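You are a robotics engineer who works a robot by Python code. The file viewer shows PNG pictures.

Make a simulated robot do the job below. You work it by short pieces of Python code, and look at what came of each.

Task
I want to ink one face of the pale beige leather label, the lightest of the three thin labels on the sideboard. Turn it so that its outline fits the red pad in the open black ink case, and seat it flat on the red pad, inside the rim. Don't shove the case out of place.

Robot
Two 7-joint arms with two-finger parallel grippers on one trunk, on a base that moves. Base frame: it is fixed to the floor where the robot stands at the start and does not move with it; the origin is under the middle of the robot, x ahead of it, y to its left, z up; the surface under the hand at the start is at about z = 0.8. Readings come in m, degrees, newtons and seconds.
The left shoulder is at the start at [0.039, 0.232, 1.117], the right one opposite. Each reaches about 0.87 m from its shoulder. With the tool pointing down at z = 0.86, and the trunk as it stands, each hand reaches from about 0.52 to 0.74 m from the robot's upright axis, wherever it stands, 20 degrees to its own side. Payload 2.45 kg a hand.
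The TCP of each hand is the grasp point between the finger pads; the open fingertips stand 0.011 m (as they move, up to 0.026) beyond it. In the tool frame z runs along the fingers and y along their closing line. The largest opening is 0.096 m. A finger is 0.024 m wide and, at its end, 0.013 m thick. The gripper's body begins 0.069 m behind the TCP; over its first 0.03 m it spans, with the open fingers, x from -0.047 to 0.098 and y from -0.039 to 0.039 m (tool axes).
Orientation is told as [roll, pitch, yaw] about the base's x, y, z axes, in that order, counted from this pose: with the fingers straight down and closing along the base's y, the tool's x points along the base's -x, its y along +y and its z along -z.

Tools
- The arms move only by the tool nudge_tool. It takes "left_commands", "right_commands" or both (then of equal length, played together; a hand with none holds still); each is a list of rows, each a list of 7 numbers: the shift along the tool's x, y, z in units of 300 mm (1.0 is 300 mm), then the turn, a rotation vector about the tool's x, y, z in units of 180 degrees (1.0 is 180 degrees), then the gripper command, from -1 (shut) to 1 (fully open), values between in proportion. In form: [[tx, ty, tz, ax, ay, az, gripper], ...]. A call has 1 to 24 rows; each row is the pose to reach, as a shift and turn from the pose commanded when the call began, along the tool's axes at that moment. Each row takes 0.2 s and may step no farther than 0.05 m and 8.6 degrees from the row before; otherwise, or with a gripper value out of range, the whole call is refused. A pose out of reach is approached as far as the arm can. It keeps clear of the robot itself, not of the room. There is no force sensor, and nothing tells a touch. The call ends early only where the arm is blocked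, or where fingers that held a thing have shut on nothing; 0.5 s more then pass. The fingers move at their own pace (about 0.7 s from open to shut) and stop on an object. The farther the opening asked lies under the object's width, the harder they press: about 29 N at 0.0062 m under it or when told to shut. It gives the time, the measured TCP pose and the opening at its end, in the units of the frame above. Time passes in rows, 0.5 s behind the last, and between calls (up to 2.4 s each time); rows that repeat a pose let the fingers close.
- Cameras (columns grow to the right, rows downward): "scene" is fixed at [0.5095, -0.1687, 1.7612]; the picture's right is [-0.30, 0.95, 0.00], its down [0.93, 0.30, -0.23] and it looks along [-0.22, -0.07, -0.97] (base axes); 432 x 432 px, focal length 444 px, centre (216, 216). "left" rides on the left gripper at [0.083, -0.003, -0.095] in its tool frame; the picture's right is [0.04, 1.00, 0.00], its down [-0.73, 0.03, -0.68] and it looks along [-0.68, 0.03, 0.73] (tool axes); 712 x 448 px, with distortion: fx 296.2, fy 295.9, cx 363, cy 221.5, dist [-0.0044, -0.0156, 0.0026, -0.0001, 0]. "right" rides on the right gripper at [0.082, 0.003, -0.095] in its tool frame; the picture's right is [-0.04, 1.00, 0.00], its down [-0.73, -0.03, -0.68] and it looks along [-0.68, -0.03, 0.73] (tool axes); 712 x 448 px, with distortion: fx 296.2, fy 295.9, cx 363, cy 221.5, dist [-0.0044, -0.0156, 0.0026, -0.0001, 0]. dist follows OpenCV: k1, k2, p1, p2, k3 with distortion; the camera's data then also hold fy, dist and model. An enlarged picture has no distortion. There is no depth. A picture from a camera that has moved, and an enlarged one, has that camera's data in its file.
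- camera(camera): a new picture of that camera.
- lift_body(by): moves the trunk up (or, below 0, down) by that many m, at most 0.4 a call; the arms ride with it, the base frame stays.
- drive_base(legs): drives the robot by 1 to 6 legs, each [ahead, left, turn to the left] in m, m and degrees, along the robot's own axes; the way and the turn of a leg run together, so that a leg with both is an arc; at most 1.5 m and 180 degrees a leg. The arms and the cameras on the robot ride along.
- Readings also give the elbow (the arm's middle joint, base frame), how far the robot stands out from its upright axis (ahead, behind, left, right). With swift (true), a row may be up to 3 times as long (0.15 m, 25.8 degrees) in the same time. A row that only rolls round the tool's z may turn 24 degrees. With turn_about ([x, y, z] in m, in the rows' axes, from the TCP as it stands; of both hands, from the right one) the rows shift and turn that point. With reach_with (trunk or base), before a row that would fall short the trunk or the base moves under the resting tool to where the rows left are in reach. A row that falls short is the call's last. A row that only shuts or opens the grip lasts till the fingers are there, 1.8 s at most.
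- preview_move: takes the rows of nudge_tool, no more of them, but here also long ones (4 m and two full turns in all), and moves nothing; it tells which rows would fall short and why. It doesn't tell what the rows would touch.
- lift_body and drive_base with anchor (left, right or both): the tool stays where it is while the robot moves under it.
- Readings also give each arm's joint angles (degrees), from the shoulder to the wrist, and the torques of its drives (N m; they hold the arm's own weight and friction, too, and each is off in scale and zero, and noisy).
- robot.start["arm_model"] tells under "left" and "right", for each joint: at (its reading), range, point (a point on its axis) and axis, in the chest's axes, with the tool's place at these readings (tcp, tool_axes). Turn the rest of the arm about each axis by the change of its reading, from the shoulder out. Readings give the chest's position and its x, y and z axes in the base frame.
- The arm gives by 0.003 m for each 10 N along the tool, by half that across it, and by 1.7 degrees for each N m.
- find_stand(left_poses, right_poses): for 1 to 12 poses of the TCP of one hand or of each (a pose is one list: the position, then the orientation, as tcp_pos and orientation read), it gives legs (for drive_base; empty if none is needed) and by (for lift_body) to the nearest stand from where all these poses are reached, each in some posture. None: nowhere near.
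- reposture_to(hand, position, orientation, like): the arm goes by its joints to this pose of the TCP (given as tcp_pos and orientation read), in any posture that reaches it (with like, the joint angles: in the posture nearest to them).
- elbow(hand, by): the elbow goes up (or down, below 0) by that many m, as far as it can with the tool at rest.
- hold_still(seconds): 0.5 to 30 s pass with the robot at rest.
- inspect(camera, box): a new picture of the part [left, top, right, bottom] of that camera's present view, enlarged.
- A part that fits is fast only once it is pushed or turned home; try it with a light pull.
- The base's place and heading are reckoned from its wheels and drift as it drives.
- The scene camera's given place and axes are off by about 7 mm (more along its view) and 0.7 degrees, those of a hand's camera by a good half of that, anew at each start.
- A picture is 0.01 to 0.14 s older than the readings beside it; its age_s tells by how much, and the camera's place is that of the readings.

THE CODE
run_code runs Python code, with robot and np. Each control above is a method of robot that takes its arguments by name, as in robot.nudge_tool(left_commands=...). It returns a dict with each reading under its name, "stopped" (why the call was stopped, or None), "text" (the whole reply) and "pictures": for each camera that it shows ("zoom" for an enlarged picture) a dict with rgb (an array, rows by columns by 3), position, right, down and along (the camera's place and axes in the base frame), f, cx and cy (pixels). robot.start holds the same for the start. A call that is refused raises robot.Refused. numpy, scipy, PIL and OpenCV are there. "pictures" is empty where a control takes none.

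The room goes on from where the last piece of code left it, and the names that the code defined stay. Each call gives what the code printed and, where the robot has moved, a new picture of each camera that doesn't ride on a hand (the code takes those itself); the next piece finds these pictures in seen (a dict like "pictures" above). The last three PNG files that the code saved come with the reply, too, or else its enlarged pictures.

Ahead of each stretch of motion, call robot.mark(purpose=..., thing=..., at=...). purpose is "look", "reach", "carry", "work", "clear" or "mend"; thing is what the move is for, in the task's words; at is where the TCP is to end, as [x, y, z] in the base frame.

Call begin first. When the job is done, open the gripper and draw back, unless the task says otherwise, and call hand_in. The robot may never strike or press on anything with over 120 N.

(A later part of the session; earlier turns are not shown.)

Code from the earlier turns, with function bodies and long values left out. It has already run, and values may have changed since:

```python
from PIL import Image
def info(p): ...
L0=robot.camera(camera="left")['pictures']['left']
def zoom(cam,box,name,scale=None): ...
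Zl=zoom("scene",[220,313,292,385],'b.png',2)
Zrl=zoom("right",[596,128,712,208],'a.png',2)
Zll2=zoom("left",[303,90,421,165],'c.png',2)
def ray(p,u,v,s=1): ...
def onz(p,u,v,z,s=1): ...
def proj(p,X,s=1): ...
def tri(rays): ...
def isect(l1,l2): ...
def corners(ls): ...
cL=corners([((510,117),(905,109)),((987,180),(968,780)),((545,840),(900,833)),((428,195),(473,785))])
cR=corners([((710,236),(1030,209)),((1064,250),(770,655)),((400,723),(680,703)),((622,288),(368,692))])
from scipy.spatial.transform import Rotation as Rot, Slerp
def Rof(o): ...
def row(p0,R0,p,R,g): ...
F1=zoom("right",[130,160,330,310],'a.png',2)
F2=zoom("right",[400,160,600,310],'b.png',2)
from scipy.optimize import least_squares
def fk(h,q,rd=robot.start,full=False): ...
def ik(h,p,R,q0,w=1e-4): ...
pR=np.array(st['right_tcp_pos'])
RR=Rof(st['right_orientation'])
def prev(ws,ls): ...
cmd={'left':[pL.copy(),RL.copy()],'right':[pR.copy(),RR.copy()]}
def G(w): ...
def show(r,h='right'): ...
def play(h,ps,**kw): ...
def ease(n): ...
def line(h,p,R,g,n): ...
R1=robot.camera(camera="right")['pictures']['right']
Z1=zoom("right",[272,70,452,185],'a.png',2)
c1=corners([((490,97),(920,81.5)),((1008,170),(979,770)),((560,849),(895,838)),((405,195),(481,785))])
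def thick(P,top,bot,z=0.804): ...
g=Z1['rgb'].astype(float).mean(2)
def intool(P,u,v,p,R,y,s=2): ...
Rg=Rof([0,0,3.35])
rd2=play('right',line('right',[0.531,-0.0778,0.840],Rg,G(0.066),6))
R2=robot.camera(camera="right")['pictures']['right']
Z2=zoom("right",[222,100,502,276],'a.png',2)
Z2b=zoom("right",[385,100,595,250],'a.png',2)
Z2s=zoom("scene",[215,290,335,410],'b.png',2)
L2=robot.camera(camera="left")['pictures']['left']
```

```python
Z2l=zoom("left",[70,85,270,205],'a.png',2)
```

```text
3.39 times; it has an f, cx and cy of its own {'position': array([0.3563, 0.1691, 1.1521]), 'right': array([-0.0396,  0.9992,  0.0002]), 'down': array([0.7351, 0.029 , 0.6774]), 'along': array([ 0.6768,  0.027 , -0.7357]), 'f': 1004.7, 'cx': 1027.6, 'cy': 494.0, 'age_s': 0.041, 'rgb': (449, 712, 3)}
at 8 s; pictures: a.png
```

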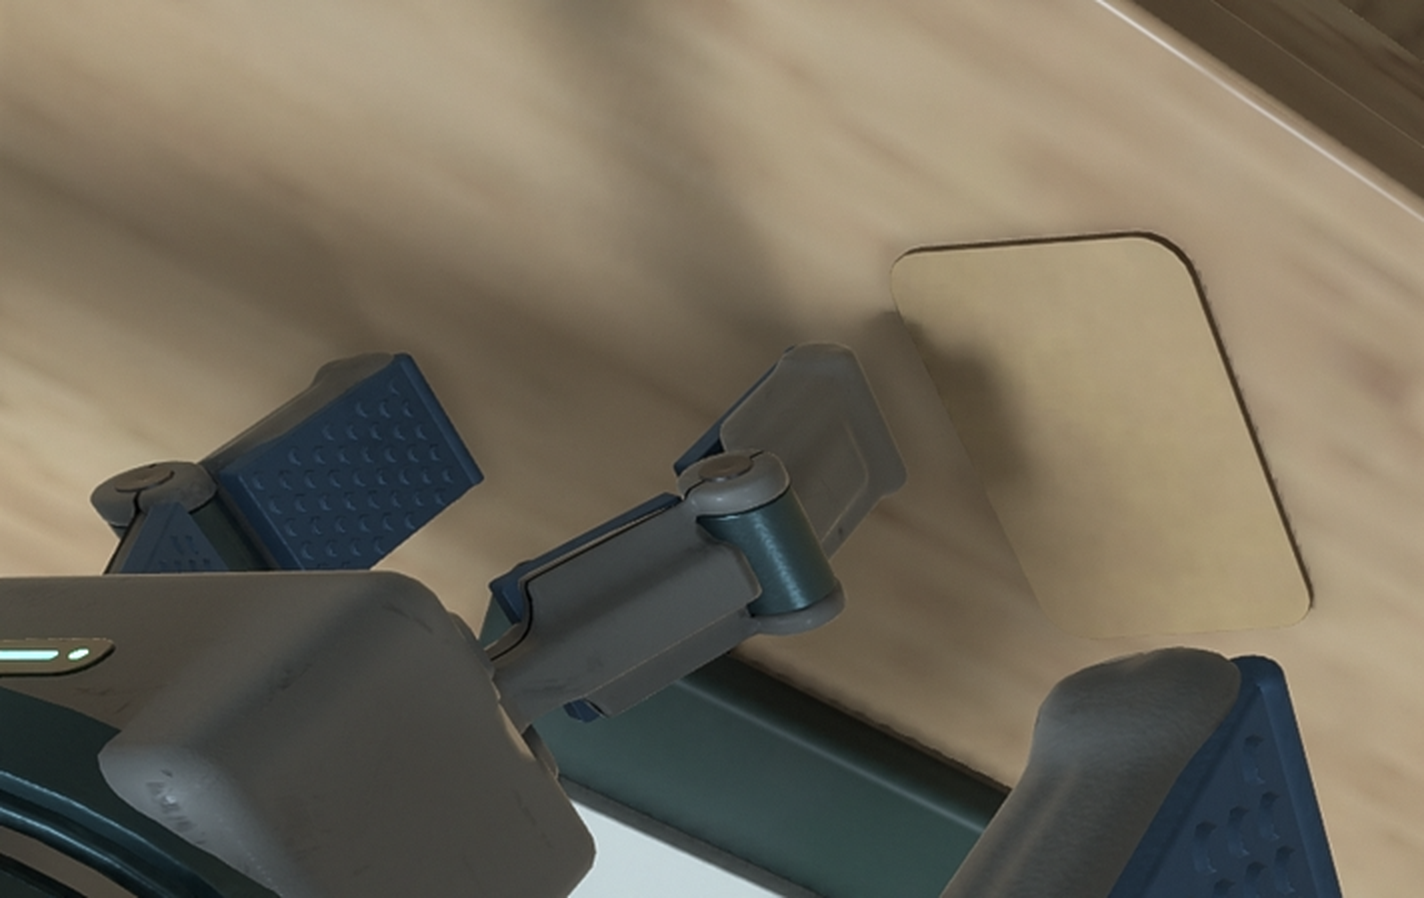

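```python
def camfix(P,d,extra=None):
    M=np.array([P['right'],P['down'],P['along']]).T
    U,_,Vt=np.linalg.svd(M);M=U@Vt
    Q=dict(P);Q['position']=P['position']+M@d[:3]
    M2=M@Rot.from_rotvec(d[3:6]).as_matrix()
    if extra is not None:
        Q['position']=Q['position']+extra[:3]; M2=Rot.from_rotvec(extra[3:]).as_matrix()@M2
    Q['right'],Q['down'],Q['along']=M2.T
    return Q
def toolcam(P):
    Q=dict(P);p=np.array(rd2['right_tcp_pos']);R=Rof(rd2['right_orientation'])
    Q['position']=np.array([0.0825,0.0034,-0.0948])
    for k in('right','down','along'):Q[k]=R.T@R2[k]
    return Q
print(info(toolcam(R2)))
E1={'L0':(Zll2,'l',[((510,117),(905,109)),((987,180),(968,780)),((545,840),(900,833)),((428,195),(473,785))]),
    'S':(Zl,'s',[((378,176),(600,235)),((626,285),(544,665)),((270,637),(490,696)),((322,210),(236,580))]),
    'R0':(Zrl,'r',[((710,236),(1030,209)),((1064,250),(770,655)),((400,723),(680,703)),((622,288),(368,692))]),
    'R1':(Z1,'r',[((490,97),(920,81.5)),((1008,170),(979,770)),((560,849),(895,838)),((405,195),(481,785))])}
E2={'R2':(Z2b,'r',[((580,158),(1070,116)),((1154,210),(926,785)),(),((451,260),(439,370))]),
    'S':(Z2s,'s',[((575,423),(615,431)),((641,465),(606,695)),((445,692),(575,719)),()]),
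    'L2':(Z2l,'l',[((920,252),(1135,237)),((1192,280),(1305,590)),((1110,638),(1280,627)),((897,310),(1040,602))])}
def edge_res(P,edges,pose,z,L,W,s=2):
    c,sn=np.cos(pose[2]),np.sin(pose[2]);out=[]
    for k,pts in enumerate(edges):
        for uv in pts:
            X=onz(P,*uv,z,s)[:2]-pose[:2];a=X[0]*c+X[1]*sn;b=-X[0]*sn+X[1]*c
            out.append([a+L/2,b-W/2,a-L/2,b+W/2][k])
    return np.array(out)
views=['L0','R0','R1','R2','L2']
def unpack(x):
    return dict(r=x[0:6],l=x[6:12],s=x[12:18],p1=x[18:21],p2=x[21:24],z=x[24],L=x[25],W=x[26],t66=x[27],hx=x[28],dy=x[29],t96=x[30],ex={v:x[31+6*i:37+6*i] for i,v in enumerate(views)})
def res(x):
    u=unpack(x);o=[]
    for E,pose in((E1,u['p1']),(E2,u['p2'])):
        for k,(P,c,ed) in E.items():
            o+=list(edge_res(camfix(P,u[c],u['ex'].get(k)),ed,pose,u['z'],u['L'],u['W'])/0.0002)
    hx=u['hx']
    for P,uv,X in((F1,(753,141),(hx,-.0479,u['t96'])),(F1,(854,392),(-hx,-.0479,u['t96'])),(F2,(526,100),(hx,.0479,u['t96'])),(F2,(464,360),(-hx,.0479,u['t96'])),
                  (Z2,(283,350),(hx,-.0331,u['t66'])),(Z2,(341,562),(-hx,-.0331,u['t66'])),(Z2,(1049,325),(hx,.0331,u['t66'])),(Z2,(1021,543),(-hx,.0331,u['t66']))):
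        X=np.array(X);X[1]+=np.sign(X[1])*u['dy']
        o+=list((proj(camfix(toolcam(P),u['r']),X,2)-uv)/2.5)
    p=np.array(rd2['right_tcp_pos'])+u['ex']['R2'][:3];R=Rof(rd2['right_orientation'])
    for uv,X in(((409,353),(hx,-.0331-u['dy'],u['t66'])),((484,479),(-hx,-.0331-u['dy'],u['t66']))):
        o+=list((proj(camfix(Z2l,u['l'],u['ex']['L2']),p+R@np.array(X),2)-uv)/2)
    for c,sp,sr in(('r',.004,.4),('l',.004,.4),('s',.008,.7)):
        o+=list(u[c][:3]/sp)+list(u[c][3:]/np.radians(sr))
    for v in views:o+=list(u['ex'][v][:3]/0.0006)+list(u['ex'][v][3:]/np.radians(0.1))
    o+=[(hx-0.012)/0.0005,u['dy']/0.0007,(u['t96']-0.0108)/0.0005]
    return np.array(o)
x0=np.zeros(61);x0[18:31]=[0.531,-0.078,0.06,0.53,-0.01,0.15,0.803,0.08,0.055,0.02,0.012,0,0.011]
sol=least_squares(res,x0,x_scale=1e-3);U=unpack(sol.x);sd=unpack(np.sqrt(np.diag(np.linalg.inv(sol.jac.T@sol.jac))))
print(sol.cost,np.abs(sol.fun).max())
for k in U:
    if k!='ex':print(k,U[k],'+-',sd[k])
print(U['ex']);print(np.degrees(U['p1'][2]),np.degrees(U['p2'][2]))
```

```text
{'position': array([ 0.0825,  0.0034, -0.0948]), 'right': array([-0.0369,  0.9994,  0.0011]), 'down': array([-0.7324, -0.0264, -0.6804]), 'along': array([-0.6799, -0.026 ,  0.7329]), 'f': 296.2, 'cx': 363.0, 'cy': 221.5, 'fy': 295.9, 'dist': array([-0.0044, -0.0156,  0.0026, -0.0001,  0.    ]), 'model': 'radial', 'age_s': 0.035, 'rgb': (448, 712, 3)}
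12.33337950928205 1.8641371492897003
r [ 0.0041 -0.0022  0.0048  0.0053 -0.0012 -0.0007] +- [0.0003 0.0005 0.0009 0.0025 0.0021 0.0014]
l [ 0.0006 -0.0028  0.002   0.0021 -0.0037 -0.003 ] +- [0.0015 0.0018 0.0013 0.0041 0.0033 0.0028]
s [-0.0009 -0.0042 -0.004   0.0038 -0.0021 -0.0006] +- [0.0065 0.0061 0.0033 0.0066 0.0065 0.0033]
p1 [ 0.5297 -0.0776  0.0594] +- [0.0007 0.0005 0.0024]
p2 [ 0.5446 -0.0032  0.1124] +- [0.0007 0.0006 0.0029]
z 0.8016602477245367 +- 0.0009122698400474742
L 0.07960170123453922 +- 0.00019598552618285347
W 0.05457031155411403 +- 0.00014633703333894428
t66 0.021176166404518373 +- 0.0005578330785208787
hx 0.011984637673363377 +- 0.00010780327564287796
dy -0.00014615121495326 +- 0.00028255485649297335
t96 0.010687880734691266 +- 0.000492544058378682
{'L0': array([-0.0001,  0.    , -0.0001,  0.0003,  0.0004,  0.    ]), 'R0': array([-0.0001,  0.0001,  0.0001, -0.0002,  0.0003,  0.0002]), 'R1': array([ 0.0002, -0.0002,  0.0001, -0.0005, -0.0005,  0.0005]), 'R2': array([-0.0001,  0.0001, -0.0002, -0.0001,  0.0003, -0.0003]), 'L2': array([ 0.0001, -0.    ,  0.0001, -0.0006, -0.0003, -0.    ])}
3.4011104990415855 6.4403258538533095
at 8 s; pictures: none, as the robot has not moved
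```

```python
Rg=Rof([0,0,6.4]); gp=np.array([0.5444,-0.0033,0.8220])
p0,Rc=cmd['right']
ws=[[*gp,6.4],[gp[0]-0.01,gp[1]-0.01,0.88,6.4],[0.42,-0.27,0.92,30],[0.223,-0.448,0.91,53.4],[0.223,-0.448,0.838,53.4]]
pv=robot.preview_move(right_commands=[row(p0,Rc,w[:3],Rof([0,0,w[3]]),0.4) for w in ws])['text'];print(pv)
if 'short' not in pv or 'row 1' not in pv:
    robot.mark(purpose="reach",thing="pale beige leather label",at=gp.tolist())
    ps=line('right',[gp[0],gp[1],0.840],Rg,G(0.066),6)
    ps=[(p-np.array([0,0,dz]),R,g) for (p,R,g),dz in zip(ps,[0,0,0.001,0.003,0.007,0.011])]
    rd3=play('right',ps)
    Z3=zoom("right",[222,110,502,286],'a.png',2)
    Z3l=zoom("left",[130,90,290,190],'b.png',2)
```

```text
every row is in reach
t 10.1 stopped None tcp [0.5454, -0.0027, 0.8282] [-0.3, 0.2, 6.3] w 0.0662 
 q [86.3, 12.1, -90.0, 76.0, 81.9, -86.4, 57.9] tau [19.28, -1.8, 7.9, 2.12, -0.06, 0.18, 0.26] chest [0.0231, 0.0009, 1.1183] base [0.0012, 0.0039, -0.2]
2.53 times; it has an f, cx and cy of its own {'position': array([ 0.4633, -0.0073,  0.9241]), 'right': array([-0.0686,  0.9976, -0.0048]), 'down': array([0.7349, 0.0538, 0.6761]), 'along': array([ 0.6747,  0.043 , -0.7368]), 'f': 749.1, 'cx': 358.4, 'cy': 285.3, 'age_s': 0.031, 'rgb': (449, 712, 3)}
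4.34 times; it has an f, cx and cy of its own {'position': array([0.3563, 0.1695, 1.152 ]), 'right': array([-0.0395,  0.9992, -0.    ]), 'down': array([0.7352, 0.0291, 0.6772]), 'along': array([ 0.6767,  0.0268, -0.7358]), 'f': 1285.9, 'cx': 1028.9, 'cy': 585.0, 'age_s': 0.038, 'rgb': (449, 712, 3)}
at 10 s; pictures: scene, a.png, b.png
```

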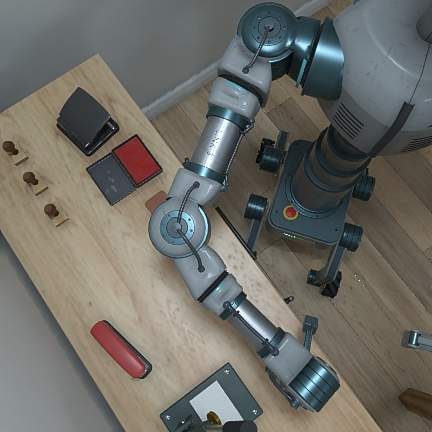

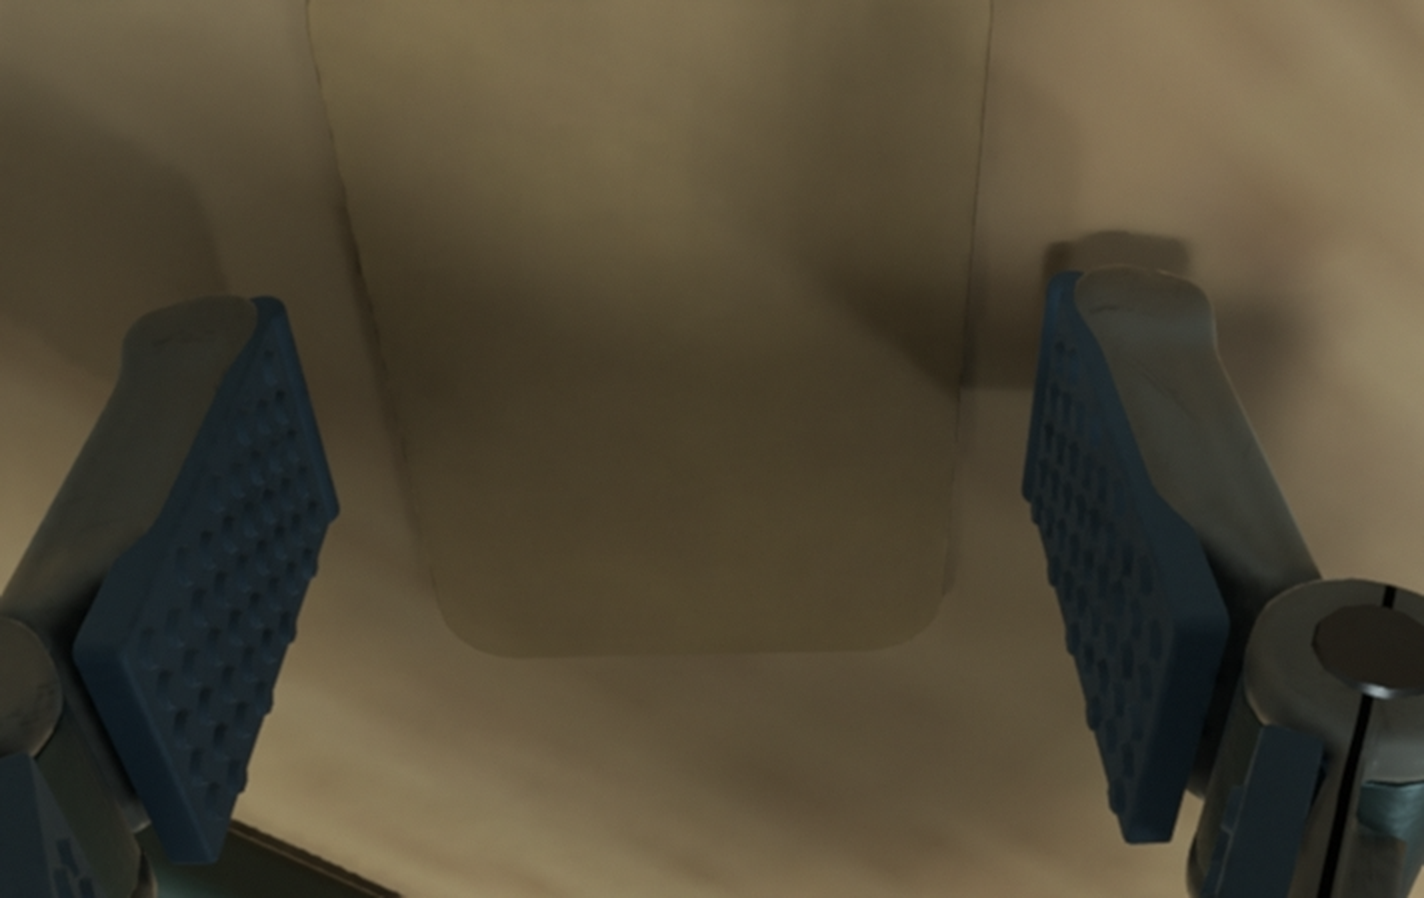

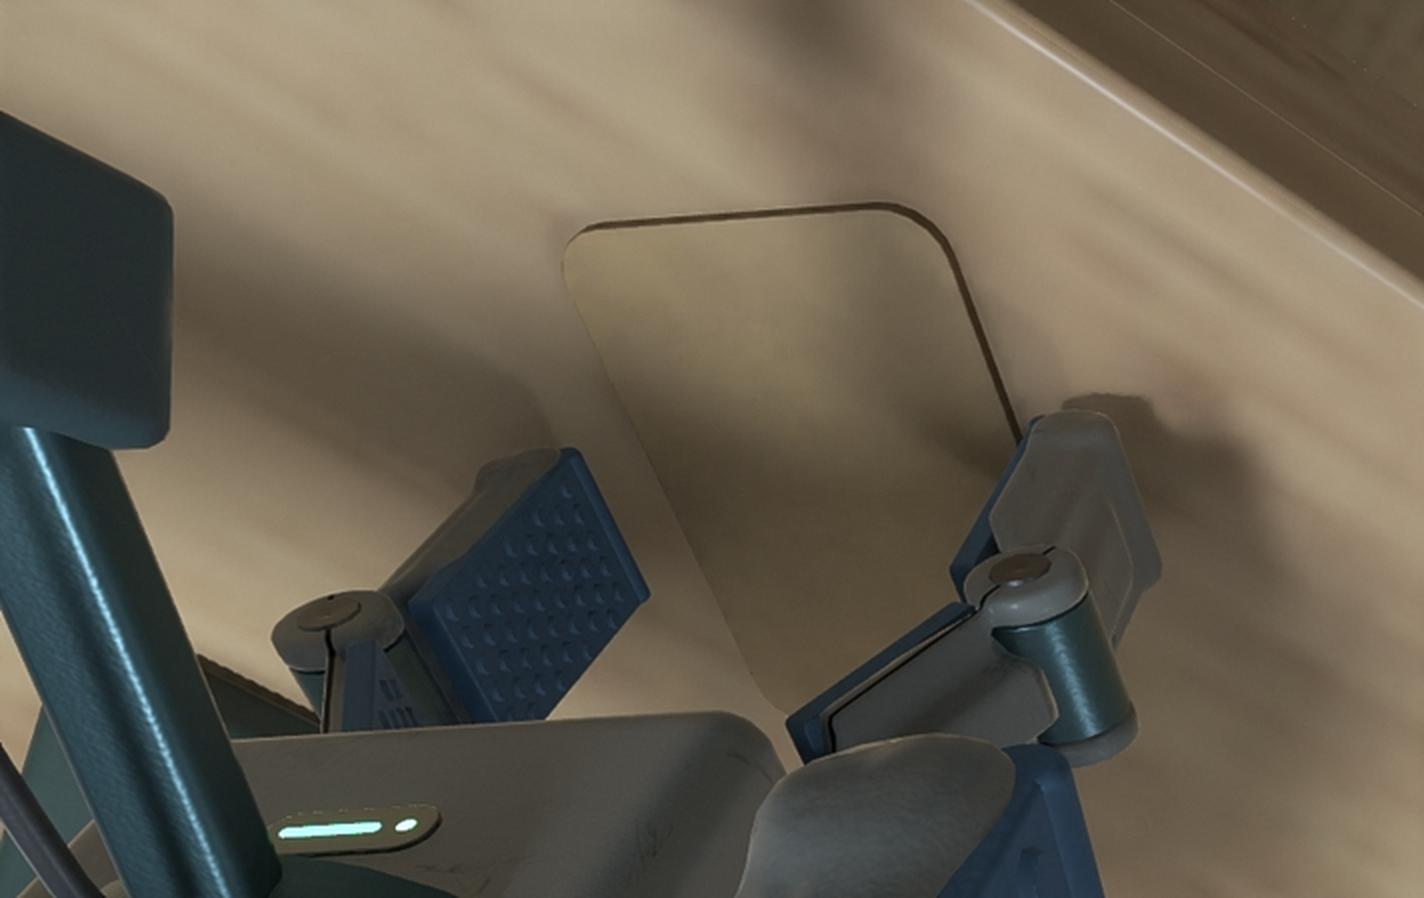

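```python
robot.mark(purpose="reach",thing="pale beige leather label",at=gp.tolist())
gz=0.8222
ps=[(np.array([gp[0],gp[1],z]),Rg,G(w)) for z,w in ((0.825,0.066),(gz,0.066),(gz,0.060),(gz,0.054),(gz,0.049),(gz,0.049))]
rd4=play('right',ps)
Z4=zoom("right",[212,85,512,274],'a.png',2)
Z4l=zoom("left",[130,90,290,190],'b.png',2)
```

```text
t 12.1 stopped None tcp [0.5448, -0.0037, 0.8242] [0.0, -0.2, 6.2] w 0.053 
 q [85.7, 12.3, -90.0, 76.3, 81.3, -85.7, 58.1] tau [16.13, -2.45, 6.19, 1.09, -0.09, 0.32, 0.28] chest [0.0228, 0.0006, 1.118] base [0.0012, 0.0039, -0.2]
2.35 times; it has an f, cx and cy of its own {'position': array([ 0.4636, -0.0085,  0.9186]), 'right': array([-0.0703,  0.9975, -0.0024]), 'down': array([0.73  , 0.0531, 0.6813]), 'along': array([ 0.6797,  0.0463, -0.732 ]), 'f': 697.3, 'cx': 358.2, 'cy': 325.3, 'age_s': 0.048, 'rgb': (449, 712, 3)}
4.34 times; it has an f, cx and cy of its own {'position': array([0.3558, 0.1692, 1.1521]), 'right': array([-0.0394,  0.9992,  0.0001]), 'down': array([0.7349, 0.029 , 0.6775]), 'along': array([ 0.677 ,  0.0268, -0.7355]), 'f': 1285.9, 'cx': 1028.9, 'cy': 585.0, 'age_s': 0.022, 'rgb': (449, 712, 3)}
at 12 s; pictures: scene, a.png, b.png
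```

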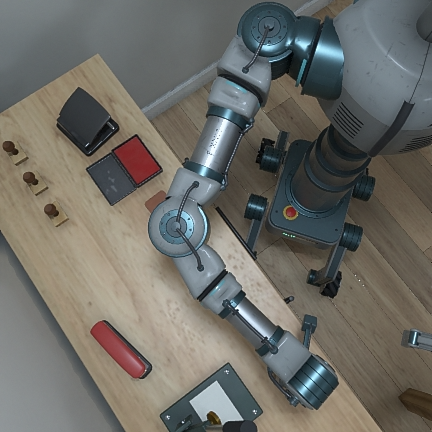

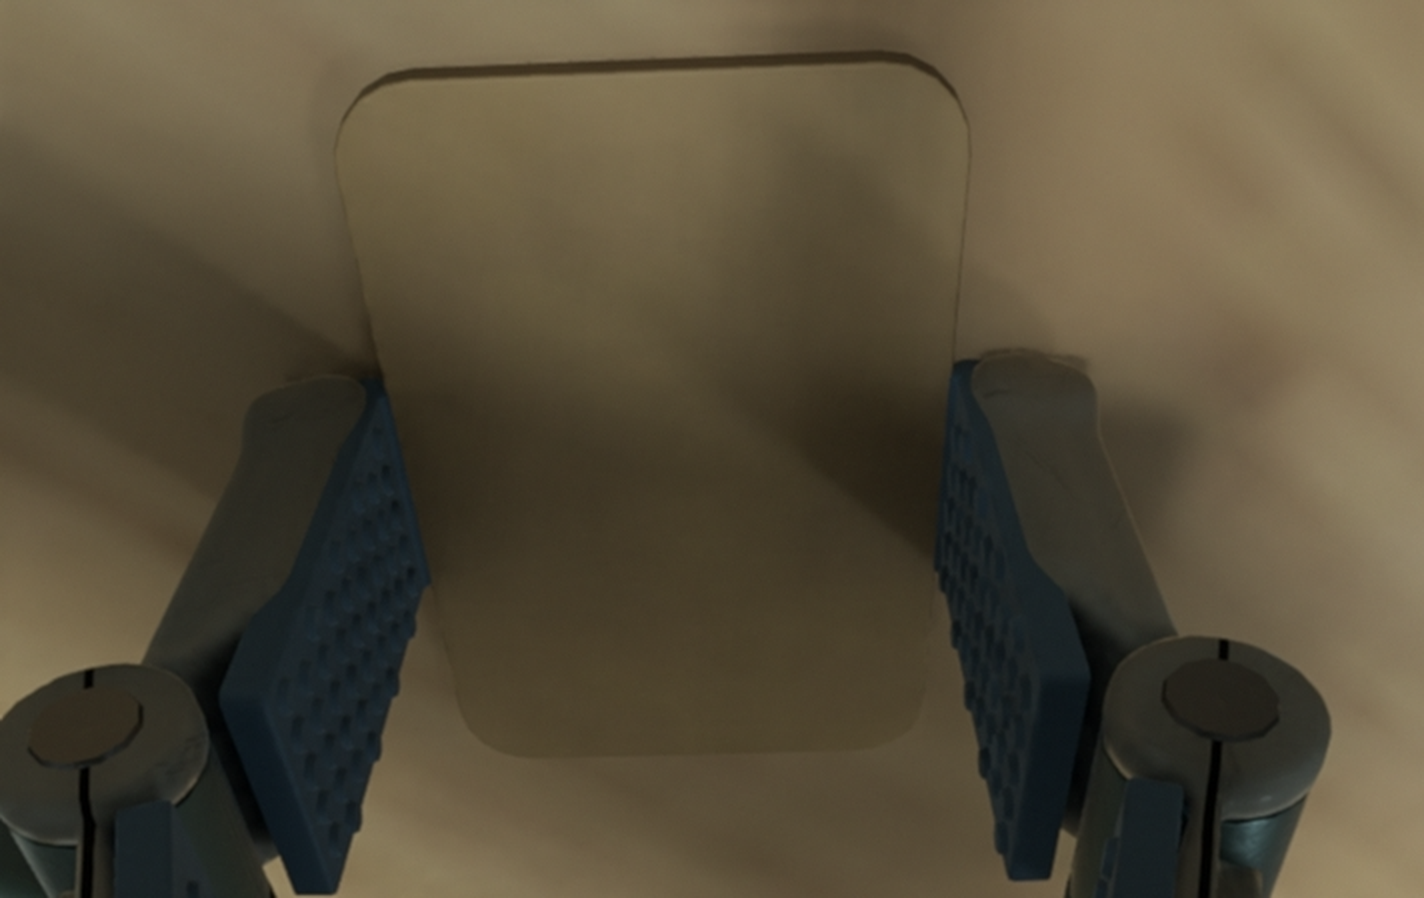

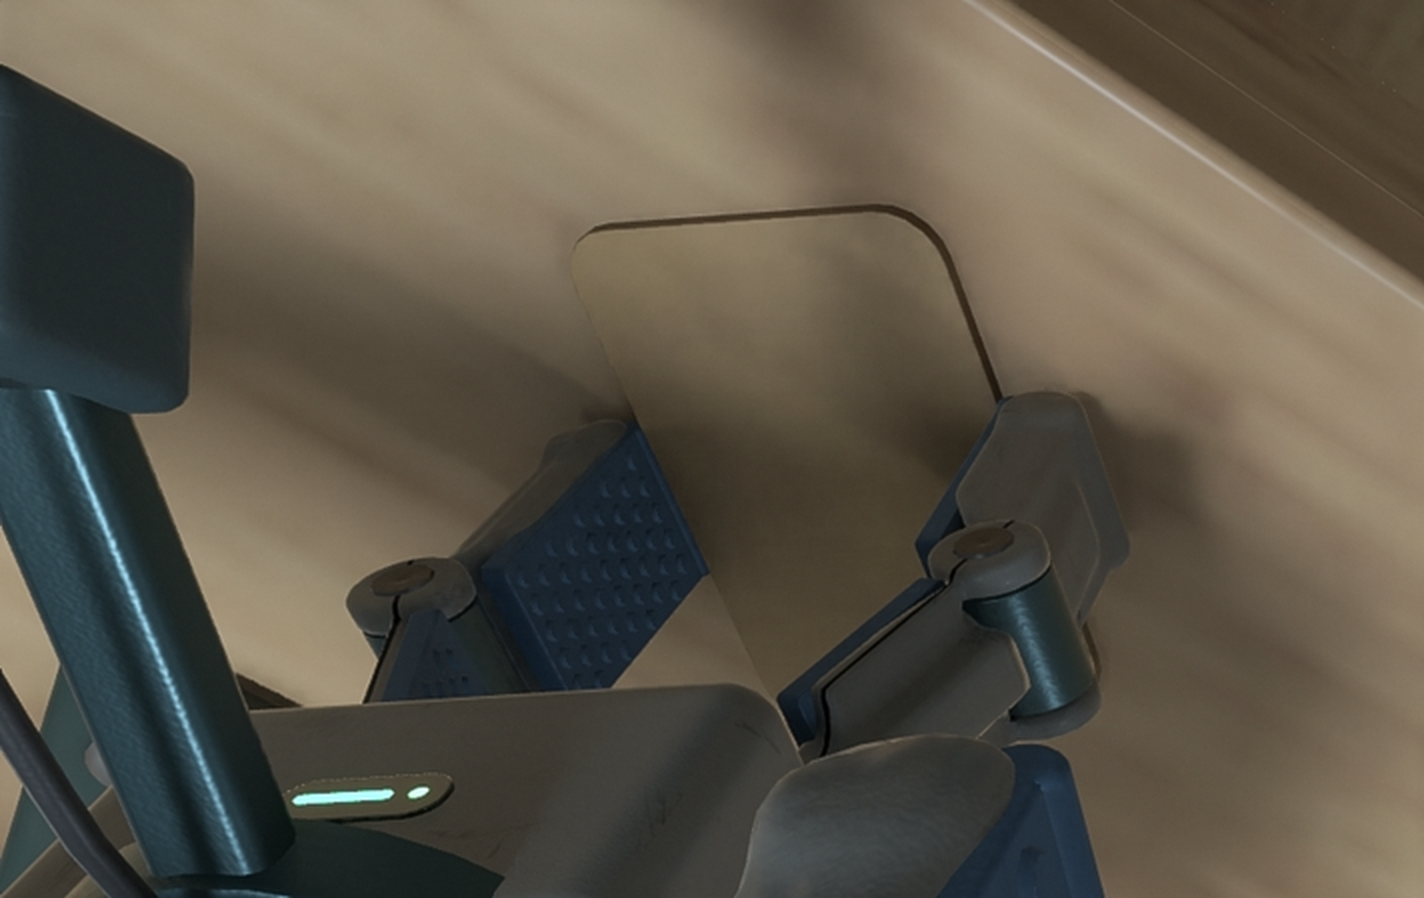

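```python
robot.mark(purpose="carry",thing="pale beige leather label",at=[0.22,-0.452,0.84])
gh=G(0.049)
ps=[(np.array([gp[0]+dx,gp[1]+dy,z]),Rg,gh) for dx,dy,z in ((0,0,0.826),(0,0,0.835),(-0.002,-0.003,0.848),(-0.006,-0.010,0.858))]
rd5=play('right',ps)
Z5=zoom("right",[212,85,512,274],'a.png',2)
Z5l=zoom("left",[100,80,300,205],'b.png',1)
Z5s=zoom("scene",[101,125,173,197],'c.png',3)
```

```text
t 13.3 stopped None tcp [0.5371, -0.0147, 0.8574] [0.0, -0.2, 6.2] w 0.053 
 q [88.7, 15.1, -89.1, 81.1, 83.7, -88.1, 59.9] tau [18.72, -2.62, 8.18, 1.29, 0.05, 0.02, 0.2] chest [0.0233, -0.0002, 1.1183] base [0.0013, 0.0039, -0.2]
2.35 times; it has an f, cx and cy of its own {'position': array([ 0.4555, -0.0189,  0.9533]), 'right': array([-0.0699,  0.9975,  0.0001]), 'down': array([0.7303, 0.0512, 0.6811]), 'along': array([ 0.6795,  0.0476, -0.7322]), 'f': 697.3, 'cx': 358.2, 'cy': 325.3, 'age_s': 0.049, 'rgb': (449, 712, 3)}
3.44 times; it has an f, cx and cy of its own {'position': array([0.3562, 0.1692, 1.1521]), 'right': array([-0.0395,  0.9992, -0.    ]), 'down': array([0.7352, 0.0291, 0.6773]), 'along': array([ 0.6767,  0.0268, -0.7358]), 'f': 1020.4, 'cx': 929.0, 'cy': 504.6, 'age_s': 0.022, 'rgb': (449, 712, 3)}
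6.00 times; it has an f, cx and cy of its own {'position': array([ 0.5095, -0.1687,  1.7612]), 'right': array([-0.3046,  0.9525,  0.    ]), 'down': array([ 0.9262,  0.2962, -0.2334]), 'along': array([-0.2223, -0.0711, -0.9724]), 'f': 2662.4, 'cx': 690.0, 'cy': 546.0, 'age_s': 0.018, 'rgb': (432, 432, 3)}
at 13 s; pictures: scene, a.png, b.png, c.png
```

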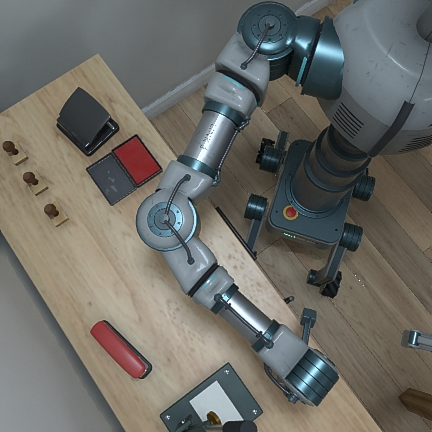

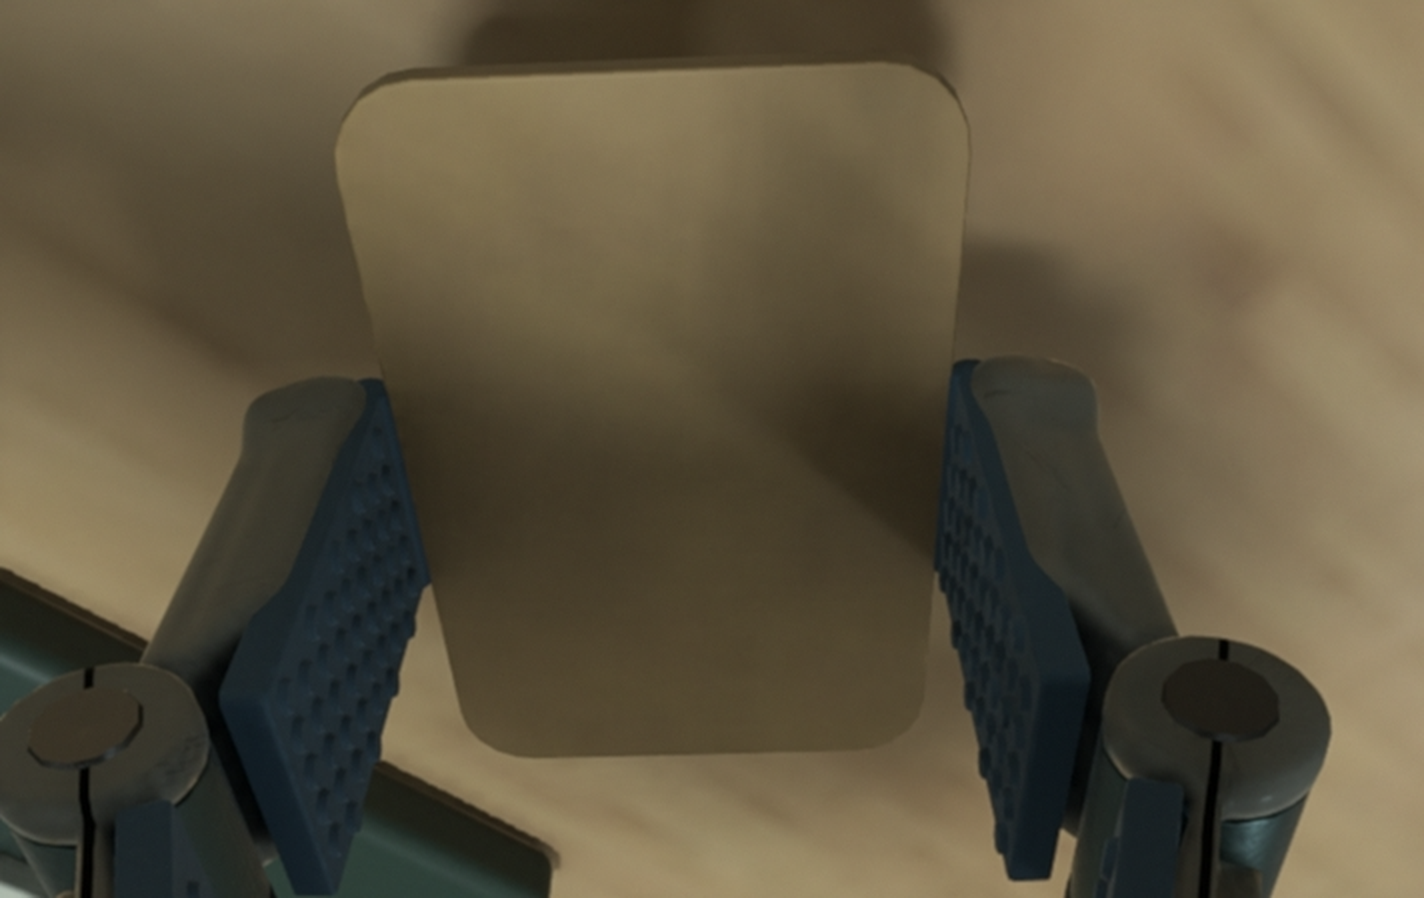

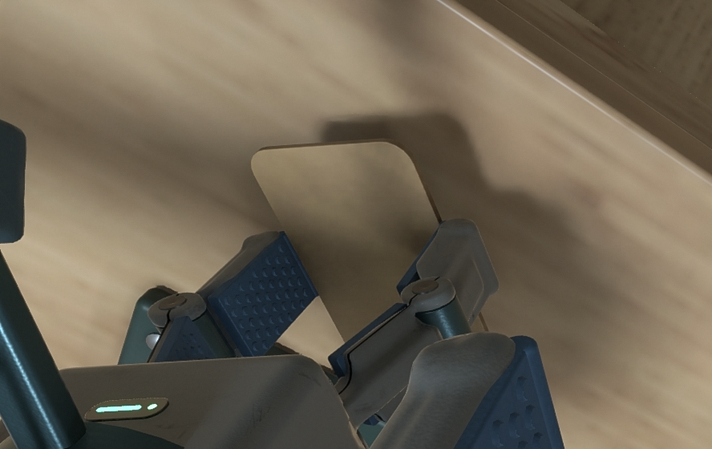

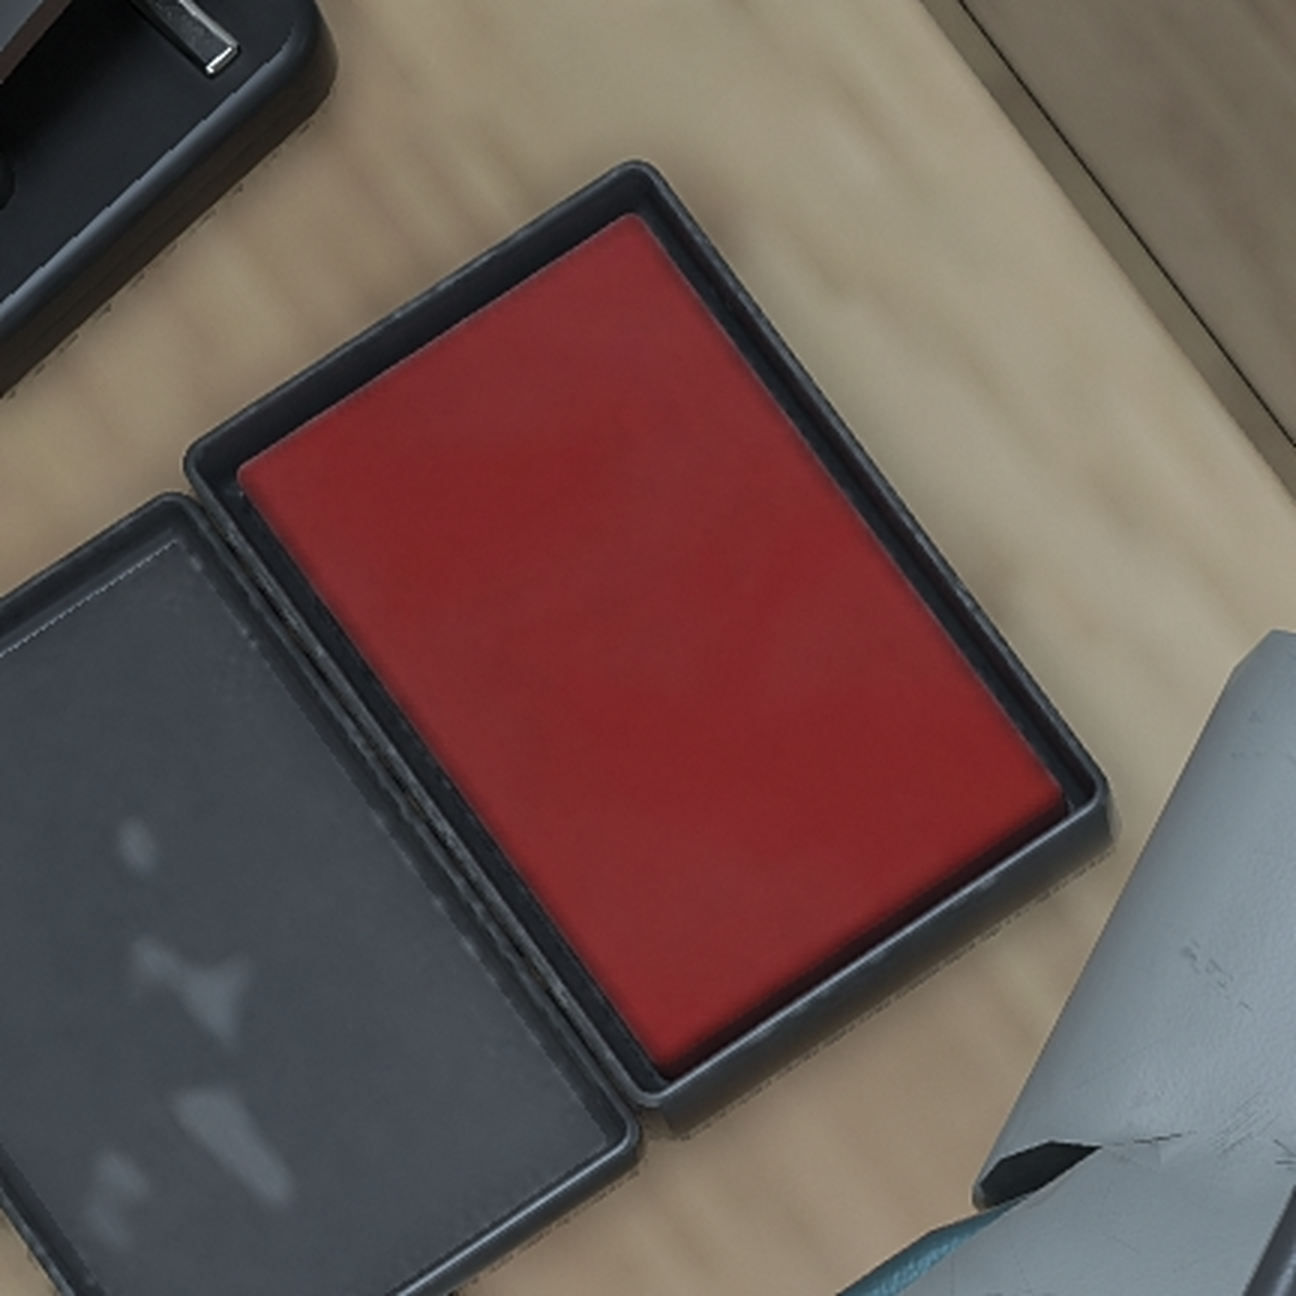

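```python
Zs5=camfix(Z5s,U['s'])
padE=[((260,455),(615,217)),((650,228),(1052,778)),((1045,815),(690,1056)),((645,1047),(245,497))]
rimE=[((205,438),(615,168)),((662,178),(1102,772)),((1095,812),(675,1100)),((625,1085),(195,490))]
for nm,E,z in(('pad',padE,0.812),('rim',rimE,0.815)):
    X=np.array([onz(Zs5,*c,z,3) for c in corners(E)]);e=X[1]-X[0]+X[2]-X[3]
    print(nm,X.mean(0),[round(np.linalg.norm(X[i]-X[(i+1)%4]),4) for i in range(4)],np.degrees(np.arctan2(e[1],e[0])))
    if nm=='pad':pc=X.mean(0);pth=np.degrees(np.arctan2(e[1],e[0]))
Zp=zoom("scene",[45,78,135,168],'a.png',2)
def bez(P,s): 
    P=np.array(P);return (1-s)**3*P[0]+3*s*(1-s)**2*P[1]+3*s*s*(1-s)*P[2]+s**3*P[3]
p0,Rc=cmd['right']
ctrl=[p0,[0.50,-0.13,0.90],[0.38,-0.36,0.905],[pc[0],pc[1],0.892]]
carry=[(bez(ctrl,s),Rof([0,0,6.4+(pth-6.4)*s]),gh) for s in ease(20)]
print(max(np.linalg.norm(a[0]-b[0]) for a,b in zip(carry,carry[1:])),[round(np.hypot(*c[0][:2]),3) for c in carry])
print(robot.preview_move(right_commands=[row(p0,Rc,*c) for c in carry]+[row(p0,Rc,[pc[0],pc[1],0.836],carry[-1][1],gh)])['text'])
```

```text
pad [ 0.216  -0.4554  0.812 ] [np.float64(0.0997), np.float64(0.0613), np.float64(0.0992), np.float64(0.0622)] 53.87480156980828
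rim [ 0.216  -0.4552  0.815 ] [np.float64(0.1084), np.float64(0.0714), np.float64(0.1087), np.float64(0.0717)] 53.96456199438787
4.80 times; it has an f, cx and cy of its own {'position': array([ 0.5095, -0.1687,  1.7612]), 'right': array([-0.3046,  0.9525,  0.    ]), 'down': array([ 0.9262,  0.2962, -0.2334]), 'along': array([-0.2223, -0.0711, -0.9724]), 'f': 2130.0, 'cx': 820.8, 'cy': 662.4, 'age_s': 0.018, 'rgb': (432, 432, 3)}
0.04548795869725612 [np.float64(0.538), np.float64(0.535), np.float64(0.532), np.float64(0.526), np.float64(0.52), np.float64(0.513), np.float64(0.505), np.float64(0.498), np.float64(0.493), np.float64(0.489), np.float64(0.487), np.float64(0.487), np.float64(0.489), np.float64(0.492), np.float64(0.495), np.float64(0.498), np.float64(0.501), np.float64(0.503), np.float64(0.504), np.float64(0.504)]
every row is in reach
at 13 s; pictures: scene, a.png
```

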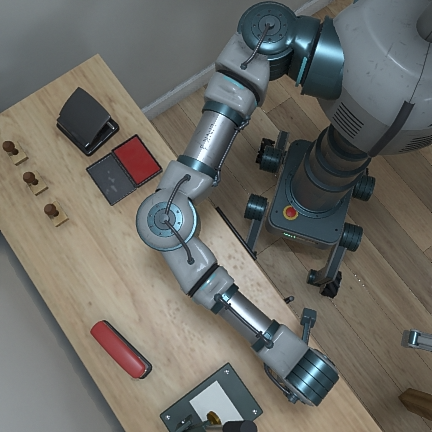

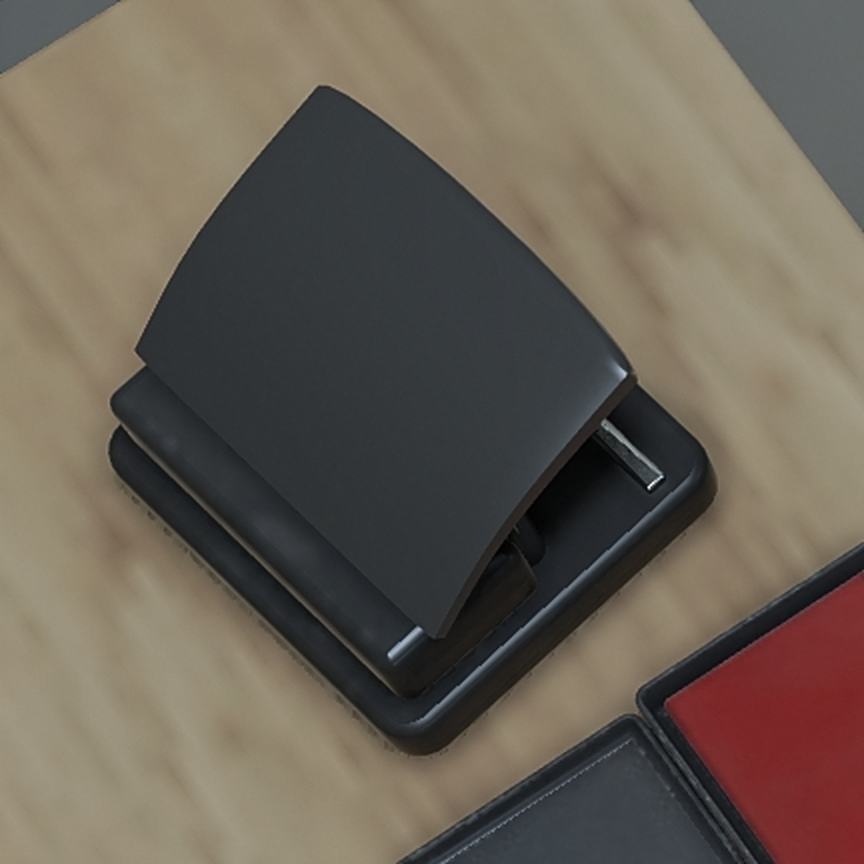

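```python
Zpf=camfix(Zp,U['s'])
a=onz(Zpf,100,462,0.802,2);b=onz(Zpf,425,765,0.802,2);ax=(b-a)/np.linalg.norm(b-a);mid=(a+b)/2
for z in (0.85,0.86,0.87,0.88,0.89):
    t1=onz(Zpf,322,86,z,2);t2=onz(Zpf,630,372,z,2);print(z,((t1+t2)/2-mid)@ax,t2)
robot.mark(purpose="carry",thing="pale beige leather label",at=[float(pc[0]),float(pc[1]),0.839])
rd6=play('right',carry);print(rd6['right_elbow'])
R6=robot.camera(camera="right")['pictures']['right'];Image.fromarray(R6['rgb']).save('b.png')
Z6=zoom("right",[262,15,462,141],'a.png',2)
```

```text
0.85 -0.00849213645717688 [ 0.148  -0.5364  0.85  ]
0.86 -0.0026268316117124815 [ 0.1519 -0.5324  0.86  ]
0.87 0.0032384732337520255 [ 0.1559 -0.5284  0.87  ]
0.88 0.009103778079216453 [ 0.1598 -0.5244  0.88  ]
0.89 0.014969082924680951 [ 0.1637 -0.5204  0.89  ]
t 18.4 stopped None tcp [0.2174, -0.4551, 0.8927] [-0.1, 0.2, 53.8] w 0.053 
 q [88.7, 116.7, -88.9, 140.5, 88.0, -84.7, -29.9] tau [-1.22, -0.4, 6.32, 0.38, -0.03, 0.11, 0.23] chest [0.0215, -0.0025, 1.1163] base [0.0012, 0.0039, -0.2]
[-0.0867, -0.5533, 1.1299]
3.48 times; it has an f, cx and cy of its own {'position': array([ 0.1656, -0.5195,  0.9861]), 'right': array([-0.7828,  0.6222, -0.0016]), 'down': array([0.4563, 0.5757, 0.6785]), 'along': array([ 0.4231,  0.5304, -0.7346]), 'f': 1031.6, 'cx': 359.3, 'cy': 730.3, 'age_s': 0.049, 'rgb': (449, 712, 3)}
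at 18 s; pictures: scene, b.png, a.png
```

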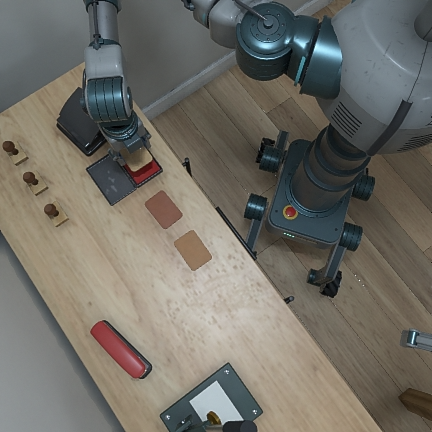

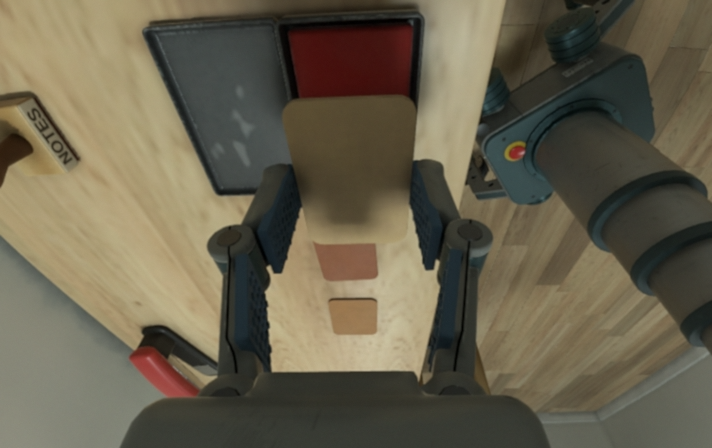

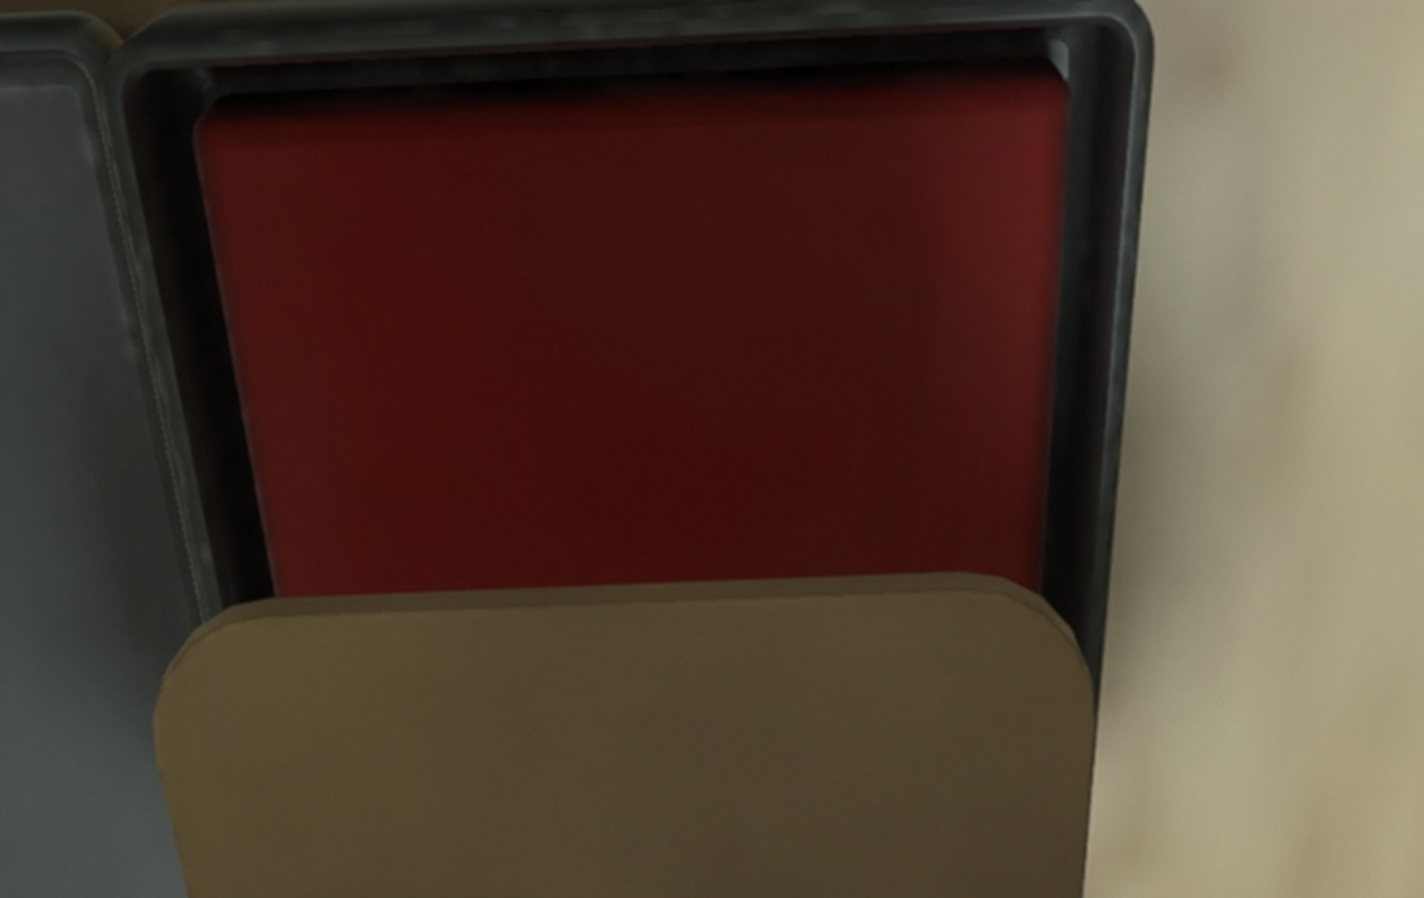

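```python
Z6f=camfix(Z6,U['r'])
th=np.radians(pth);ea=np.array([np.cos(th),np.sin(th),0]);eb=np.array([-np.sin(th),np.cos(th),0])
def ab(X): return np.round([(X-pc)@ea*1000,(X-pc)@eb*1000],1)
for z in (0.809,0.812,0.815):
    print(z,'pad',[ab(onz(Z6f,*uv,z,2)) for uv in [(199,150),(274,590),(1068,110),(1041,580),(300,110),(950,76)]])
    print(z,'rim outer',[ab(onz(Z6f,*uv,z,2)) for uv in [(110,110),(205,610),(1153,60),(1102,680)]],'inner',[ab(onz(Z6f,*uv,z,2)) for uv in [(133,110),(222,590),(1128,60),(1085,640),(300,62),(1000,22)]])
Z5f=camfix(Z5,U['r']);p5=np.array(rd5['right_tcp_pos']);R5=Rof(rd5['right_orientation'])
labE=[((410,81),(880,62)),((969,170),(923,690)),((530,757),(860,750)),((338,180),(462,700))]
zl=p5[2]-0.0217
X=np.array([R5.T@(onz(Z5f,*c,zl,2)-p5) for c in corners(labE)]);print(X,X.mean(0))
Z6b=zoom("right",[130,5,440,200],'a.png',2)
Z6s=zoom("scene",[101,125,173,197],'b.png',2)
```

```text
0.809 pad [array([-50.9, -32. ]), array([-20.1, -32.4]), array([-50.8,  29.9]), array([-18.4,  30.1]), array([-53. , -24.4]), array([-53.1,  21.5])]
0.809 rim outer [array([-53.5, -37.8]), array([-18.7, -38.4]), array([-53.5,  35.6]), array([-10. ,  35.7])] inner [array([-53.5, -36.2]), array([-20.3, -36.6]), array([-53.6,  33.9]), array([-13.4,  34. ]), array([-55.8, -23.9]), array([-56.1,  24.8])]
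0.812 pad [array([-51.4, -31.3]), array([-21.1, -31.7]), array([-51.3,  29.5]), array([-19.4,  29.7]), array([-53.5, -23.8]), array([-53.6,  21.2])]
0.812 rim outer [array([-54., -37.]), array([-19.8, -37.6]), array([-53.9,  35.1]), array([-11.2,  35.2])] inner [array([-53.9, -35.4]), array([-21.3, -35.9]), array([-54. ,  33.4]), array([-14.5,  33.5]), array([-56.2, -23.3]), array([-56.5,  24.5])]
0.815 pad [array([-51.9, -30.7]), array([-22.2, -31. ]), array([-51.8,  29.1]), array([-20.5,  29.2]), array([-53.9, -23.3]), array([-54.1,  21. ])]
0.815 rim outer [array([-54.5, -36.2]), array([-20.9, -36.8]), array([-54.4,  34.6]), array([-12.4,  34.7])] inner [array([-54.4, -34.7]), array([-22.3, -35.1]), array([-54.5,  32.9]), array([-15.7,  33.1]), array([-56.6, -22.8]), array([-56.9,  24.2])]
[[ 0.0389  0.0276  0.0216]
 [-0.0403  0.0275  0.0218]
 [-0.04   -0.0246  0.0218]
 [ 0.0388 -0.0252  0.0216]] [-0.0006  0.0013  0.0217]
2.21 times; it has an f, cx and cy of its own {'position': array([ 0.1656, -0.5195,  0.9861]), 'right': array([-0.7828,  0.6222, -0.0016]), 'down': array([0.4563, 0.5757, 0.6785]), 'along': array([ 0.4231,  0.5304, -0.7346]), 'f': 653.4, 'cx': 535.7, 'cy': 496.5, 'age_s': 0.049, 'rgb': (449, 712, 3)}
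6.00 times; it has an f, cx and cy of its own {'position': array([ 0.5095, -0.1687,  1.7612]), 'right': array([-0.3046,  0.9525,  0.    ]), 'down': array([ 0.9262,  0.2962, -0.2334]), 'along': array([-0.2223, -0.0711, -0.9724]), 'f': 2662.4, 'cx': 690.0, 'cy': 546.0, 'age_s': 0.018, 'rgb': (432, 432, 3)}
at 18 s; pictures: a.png, b.png
```

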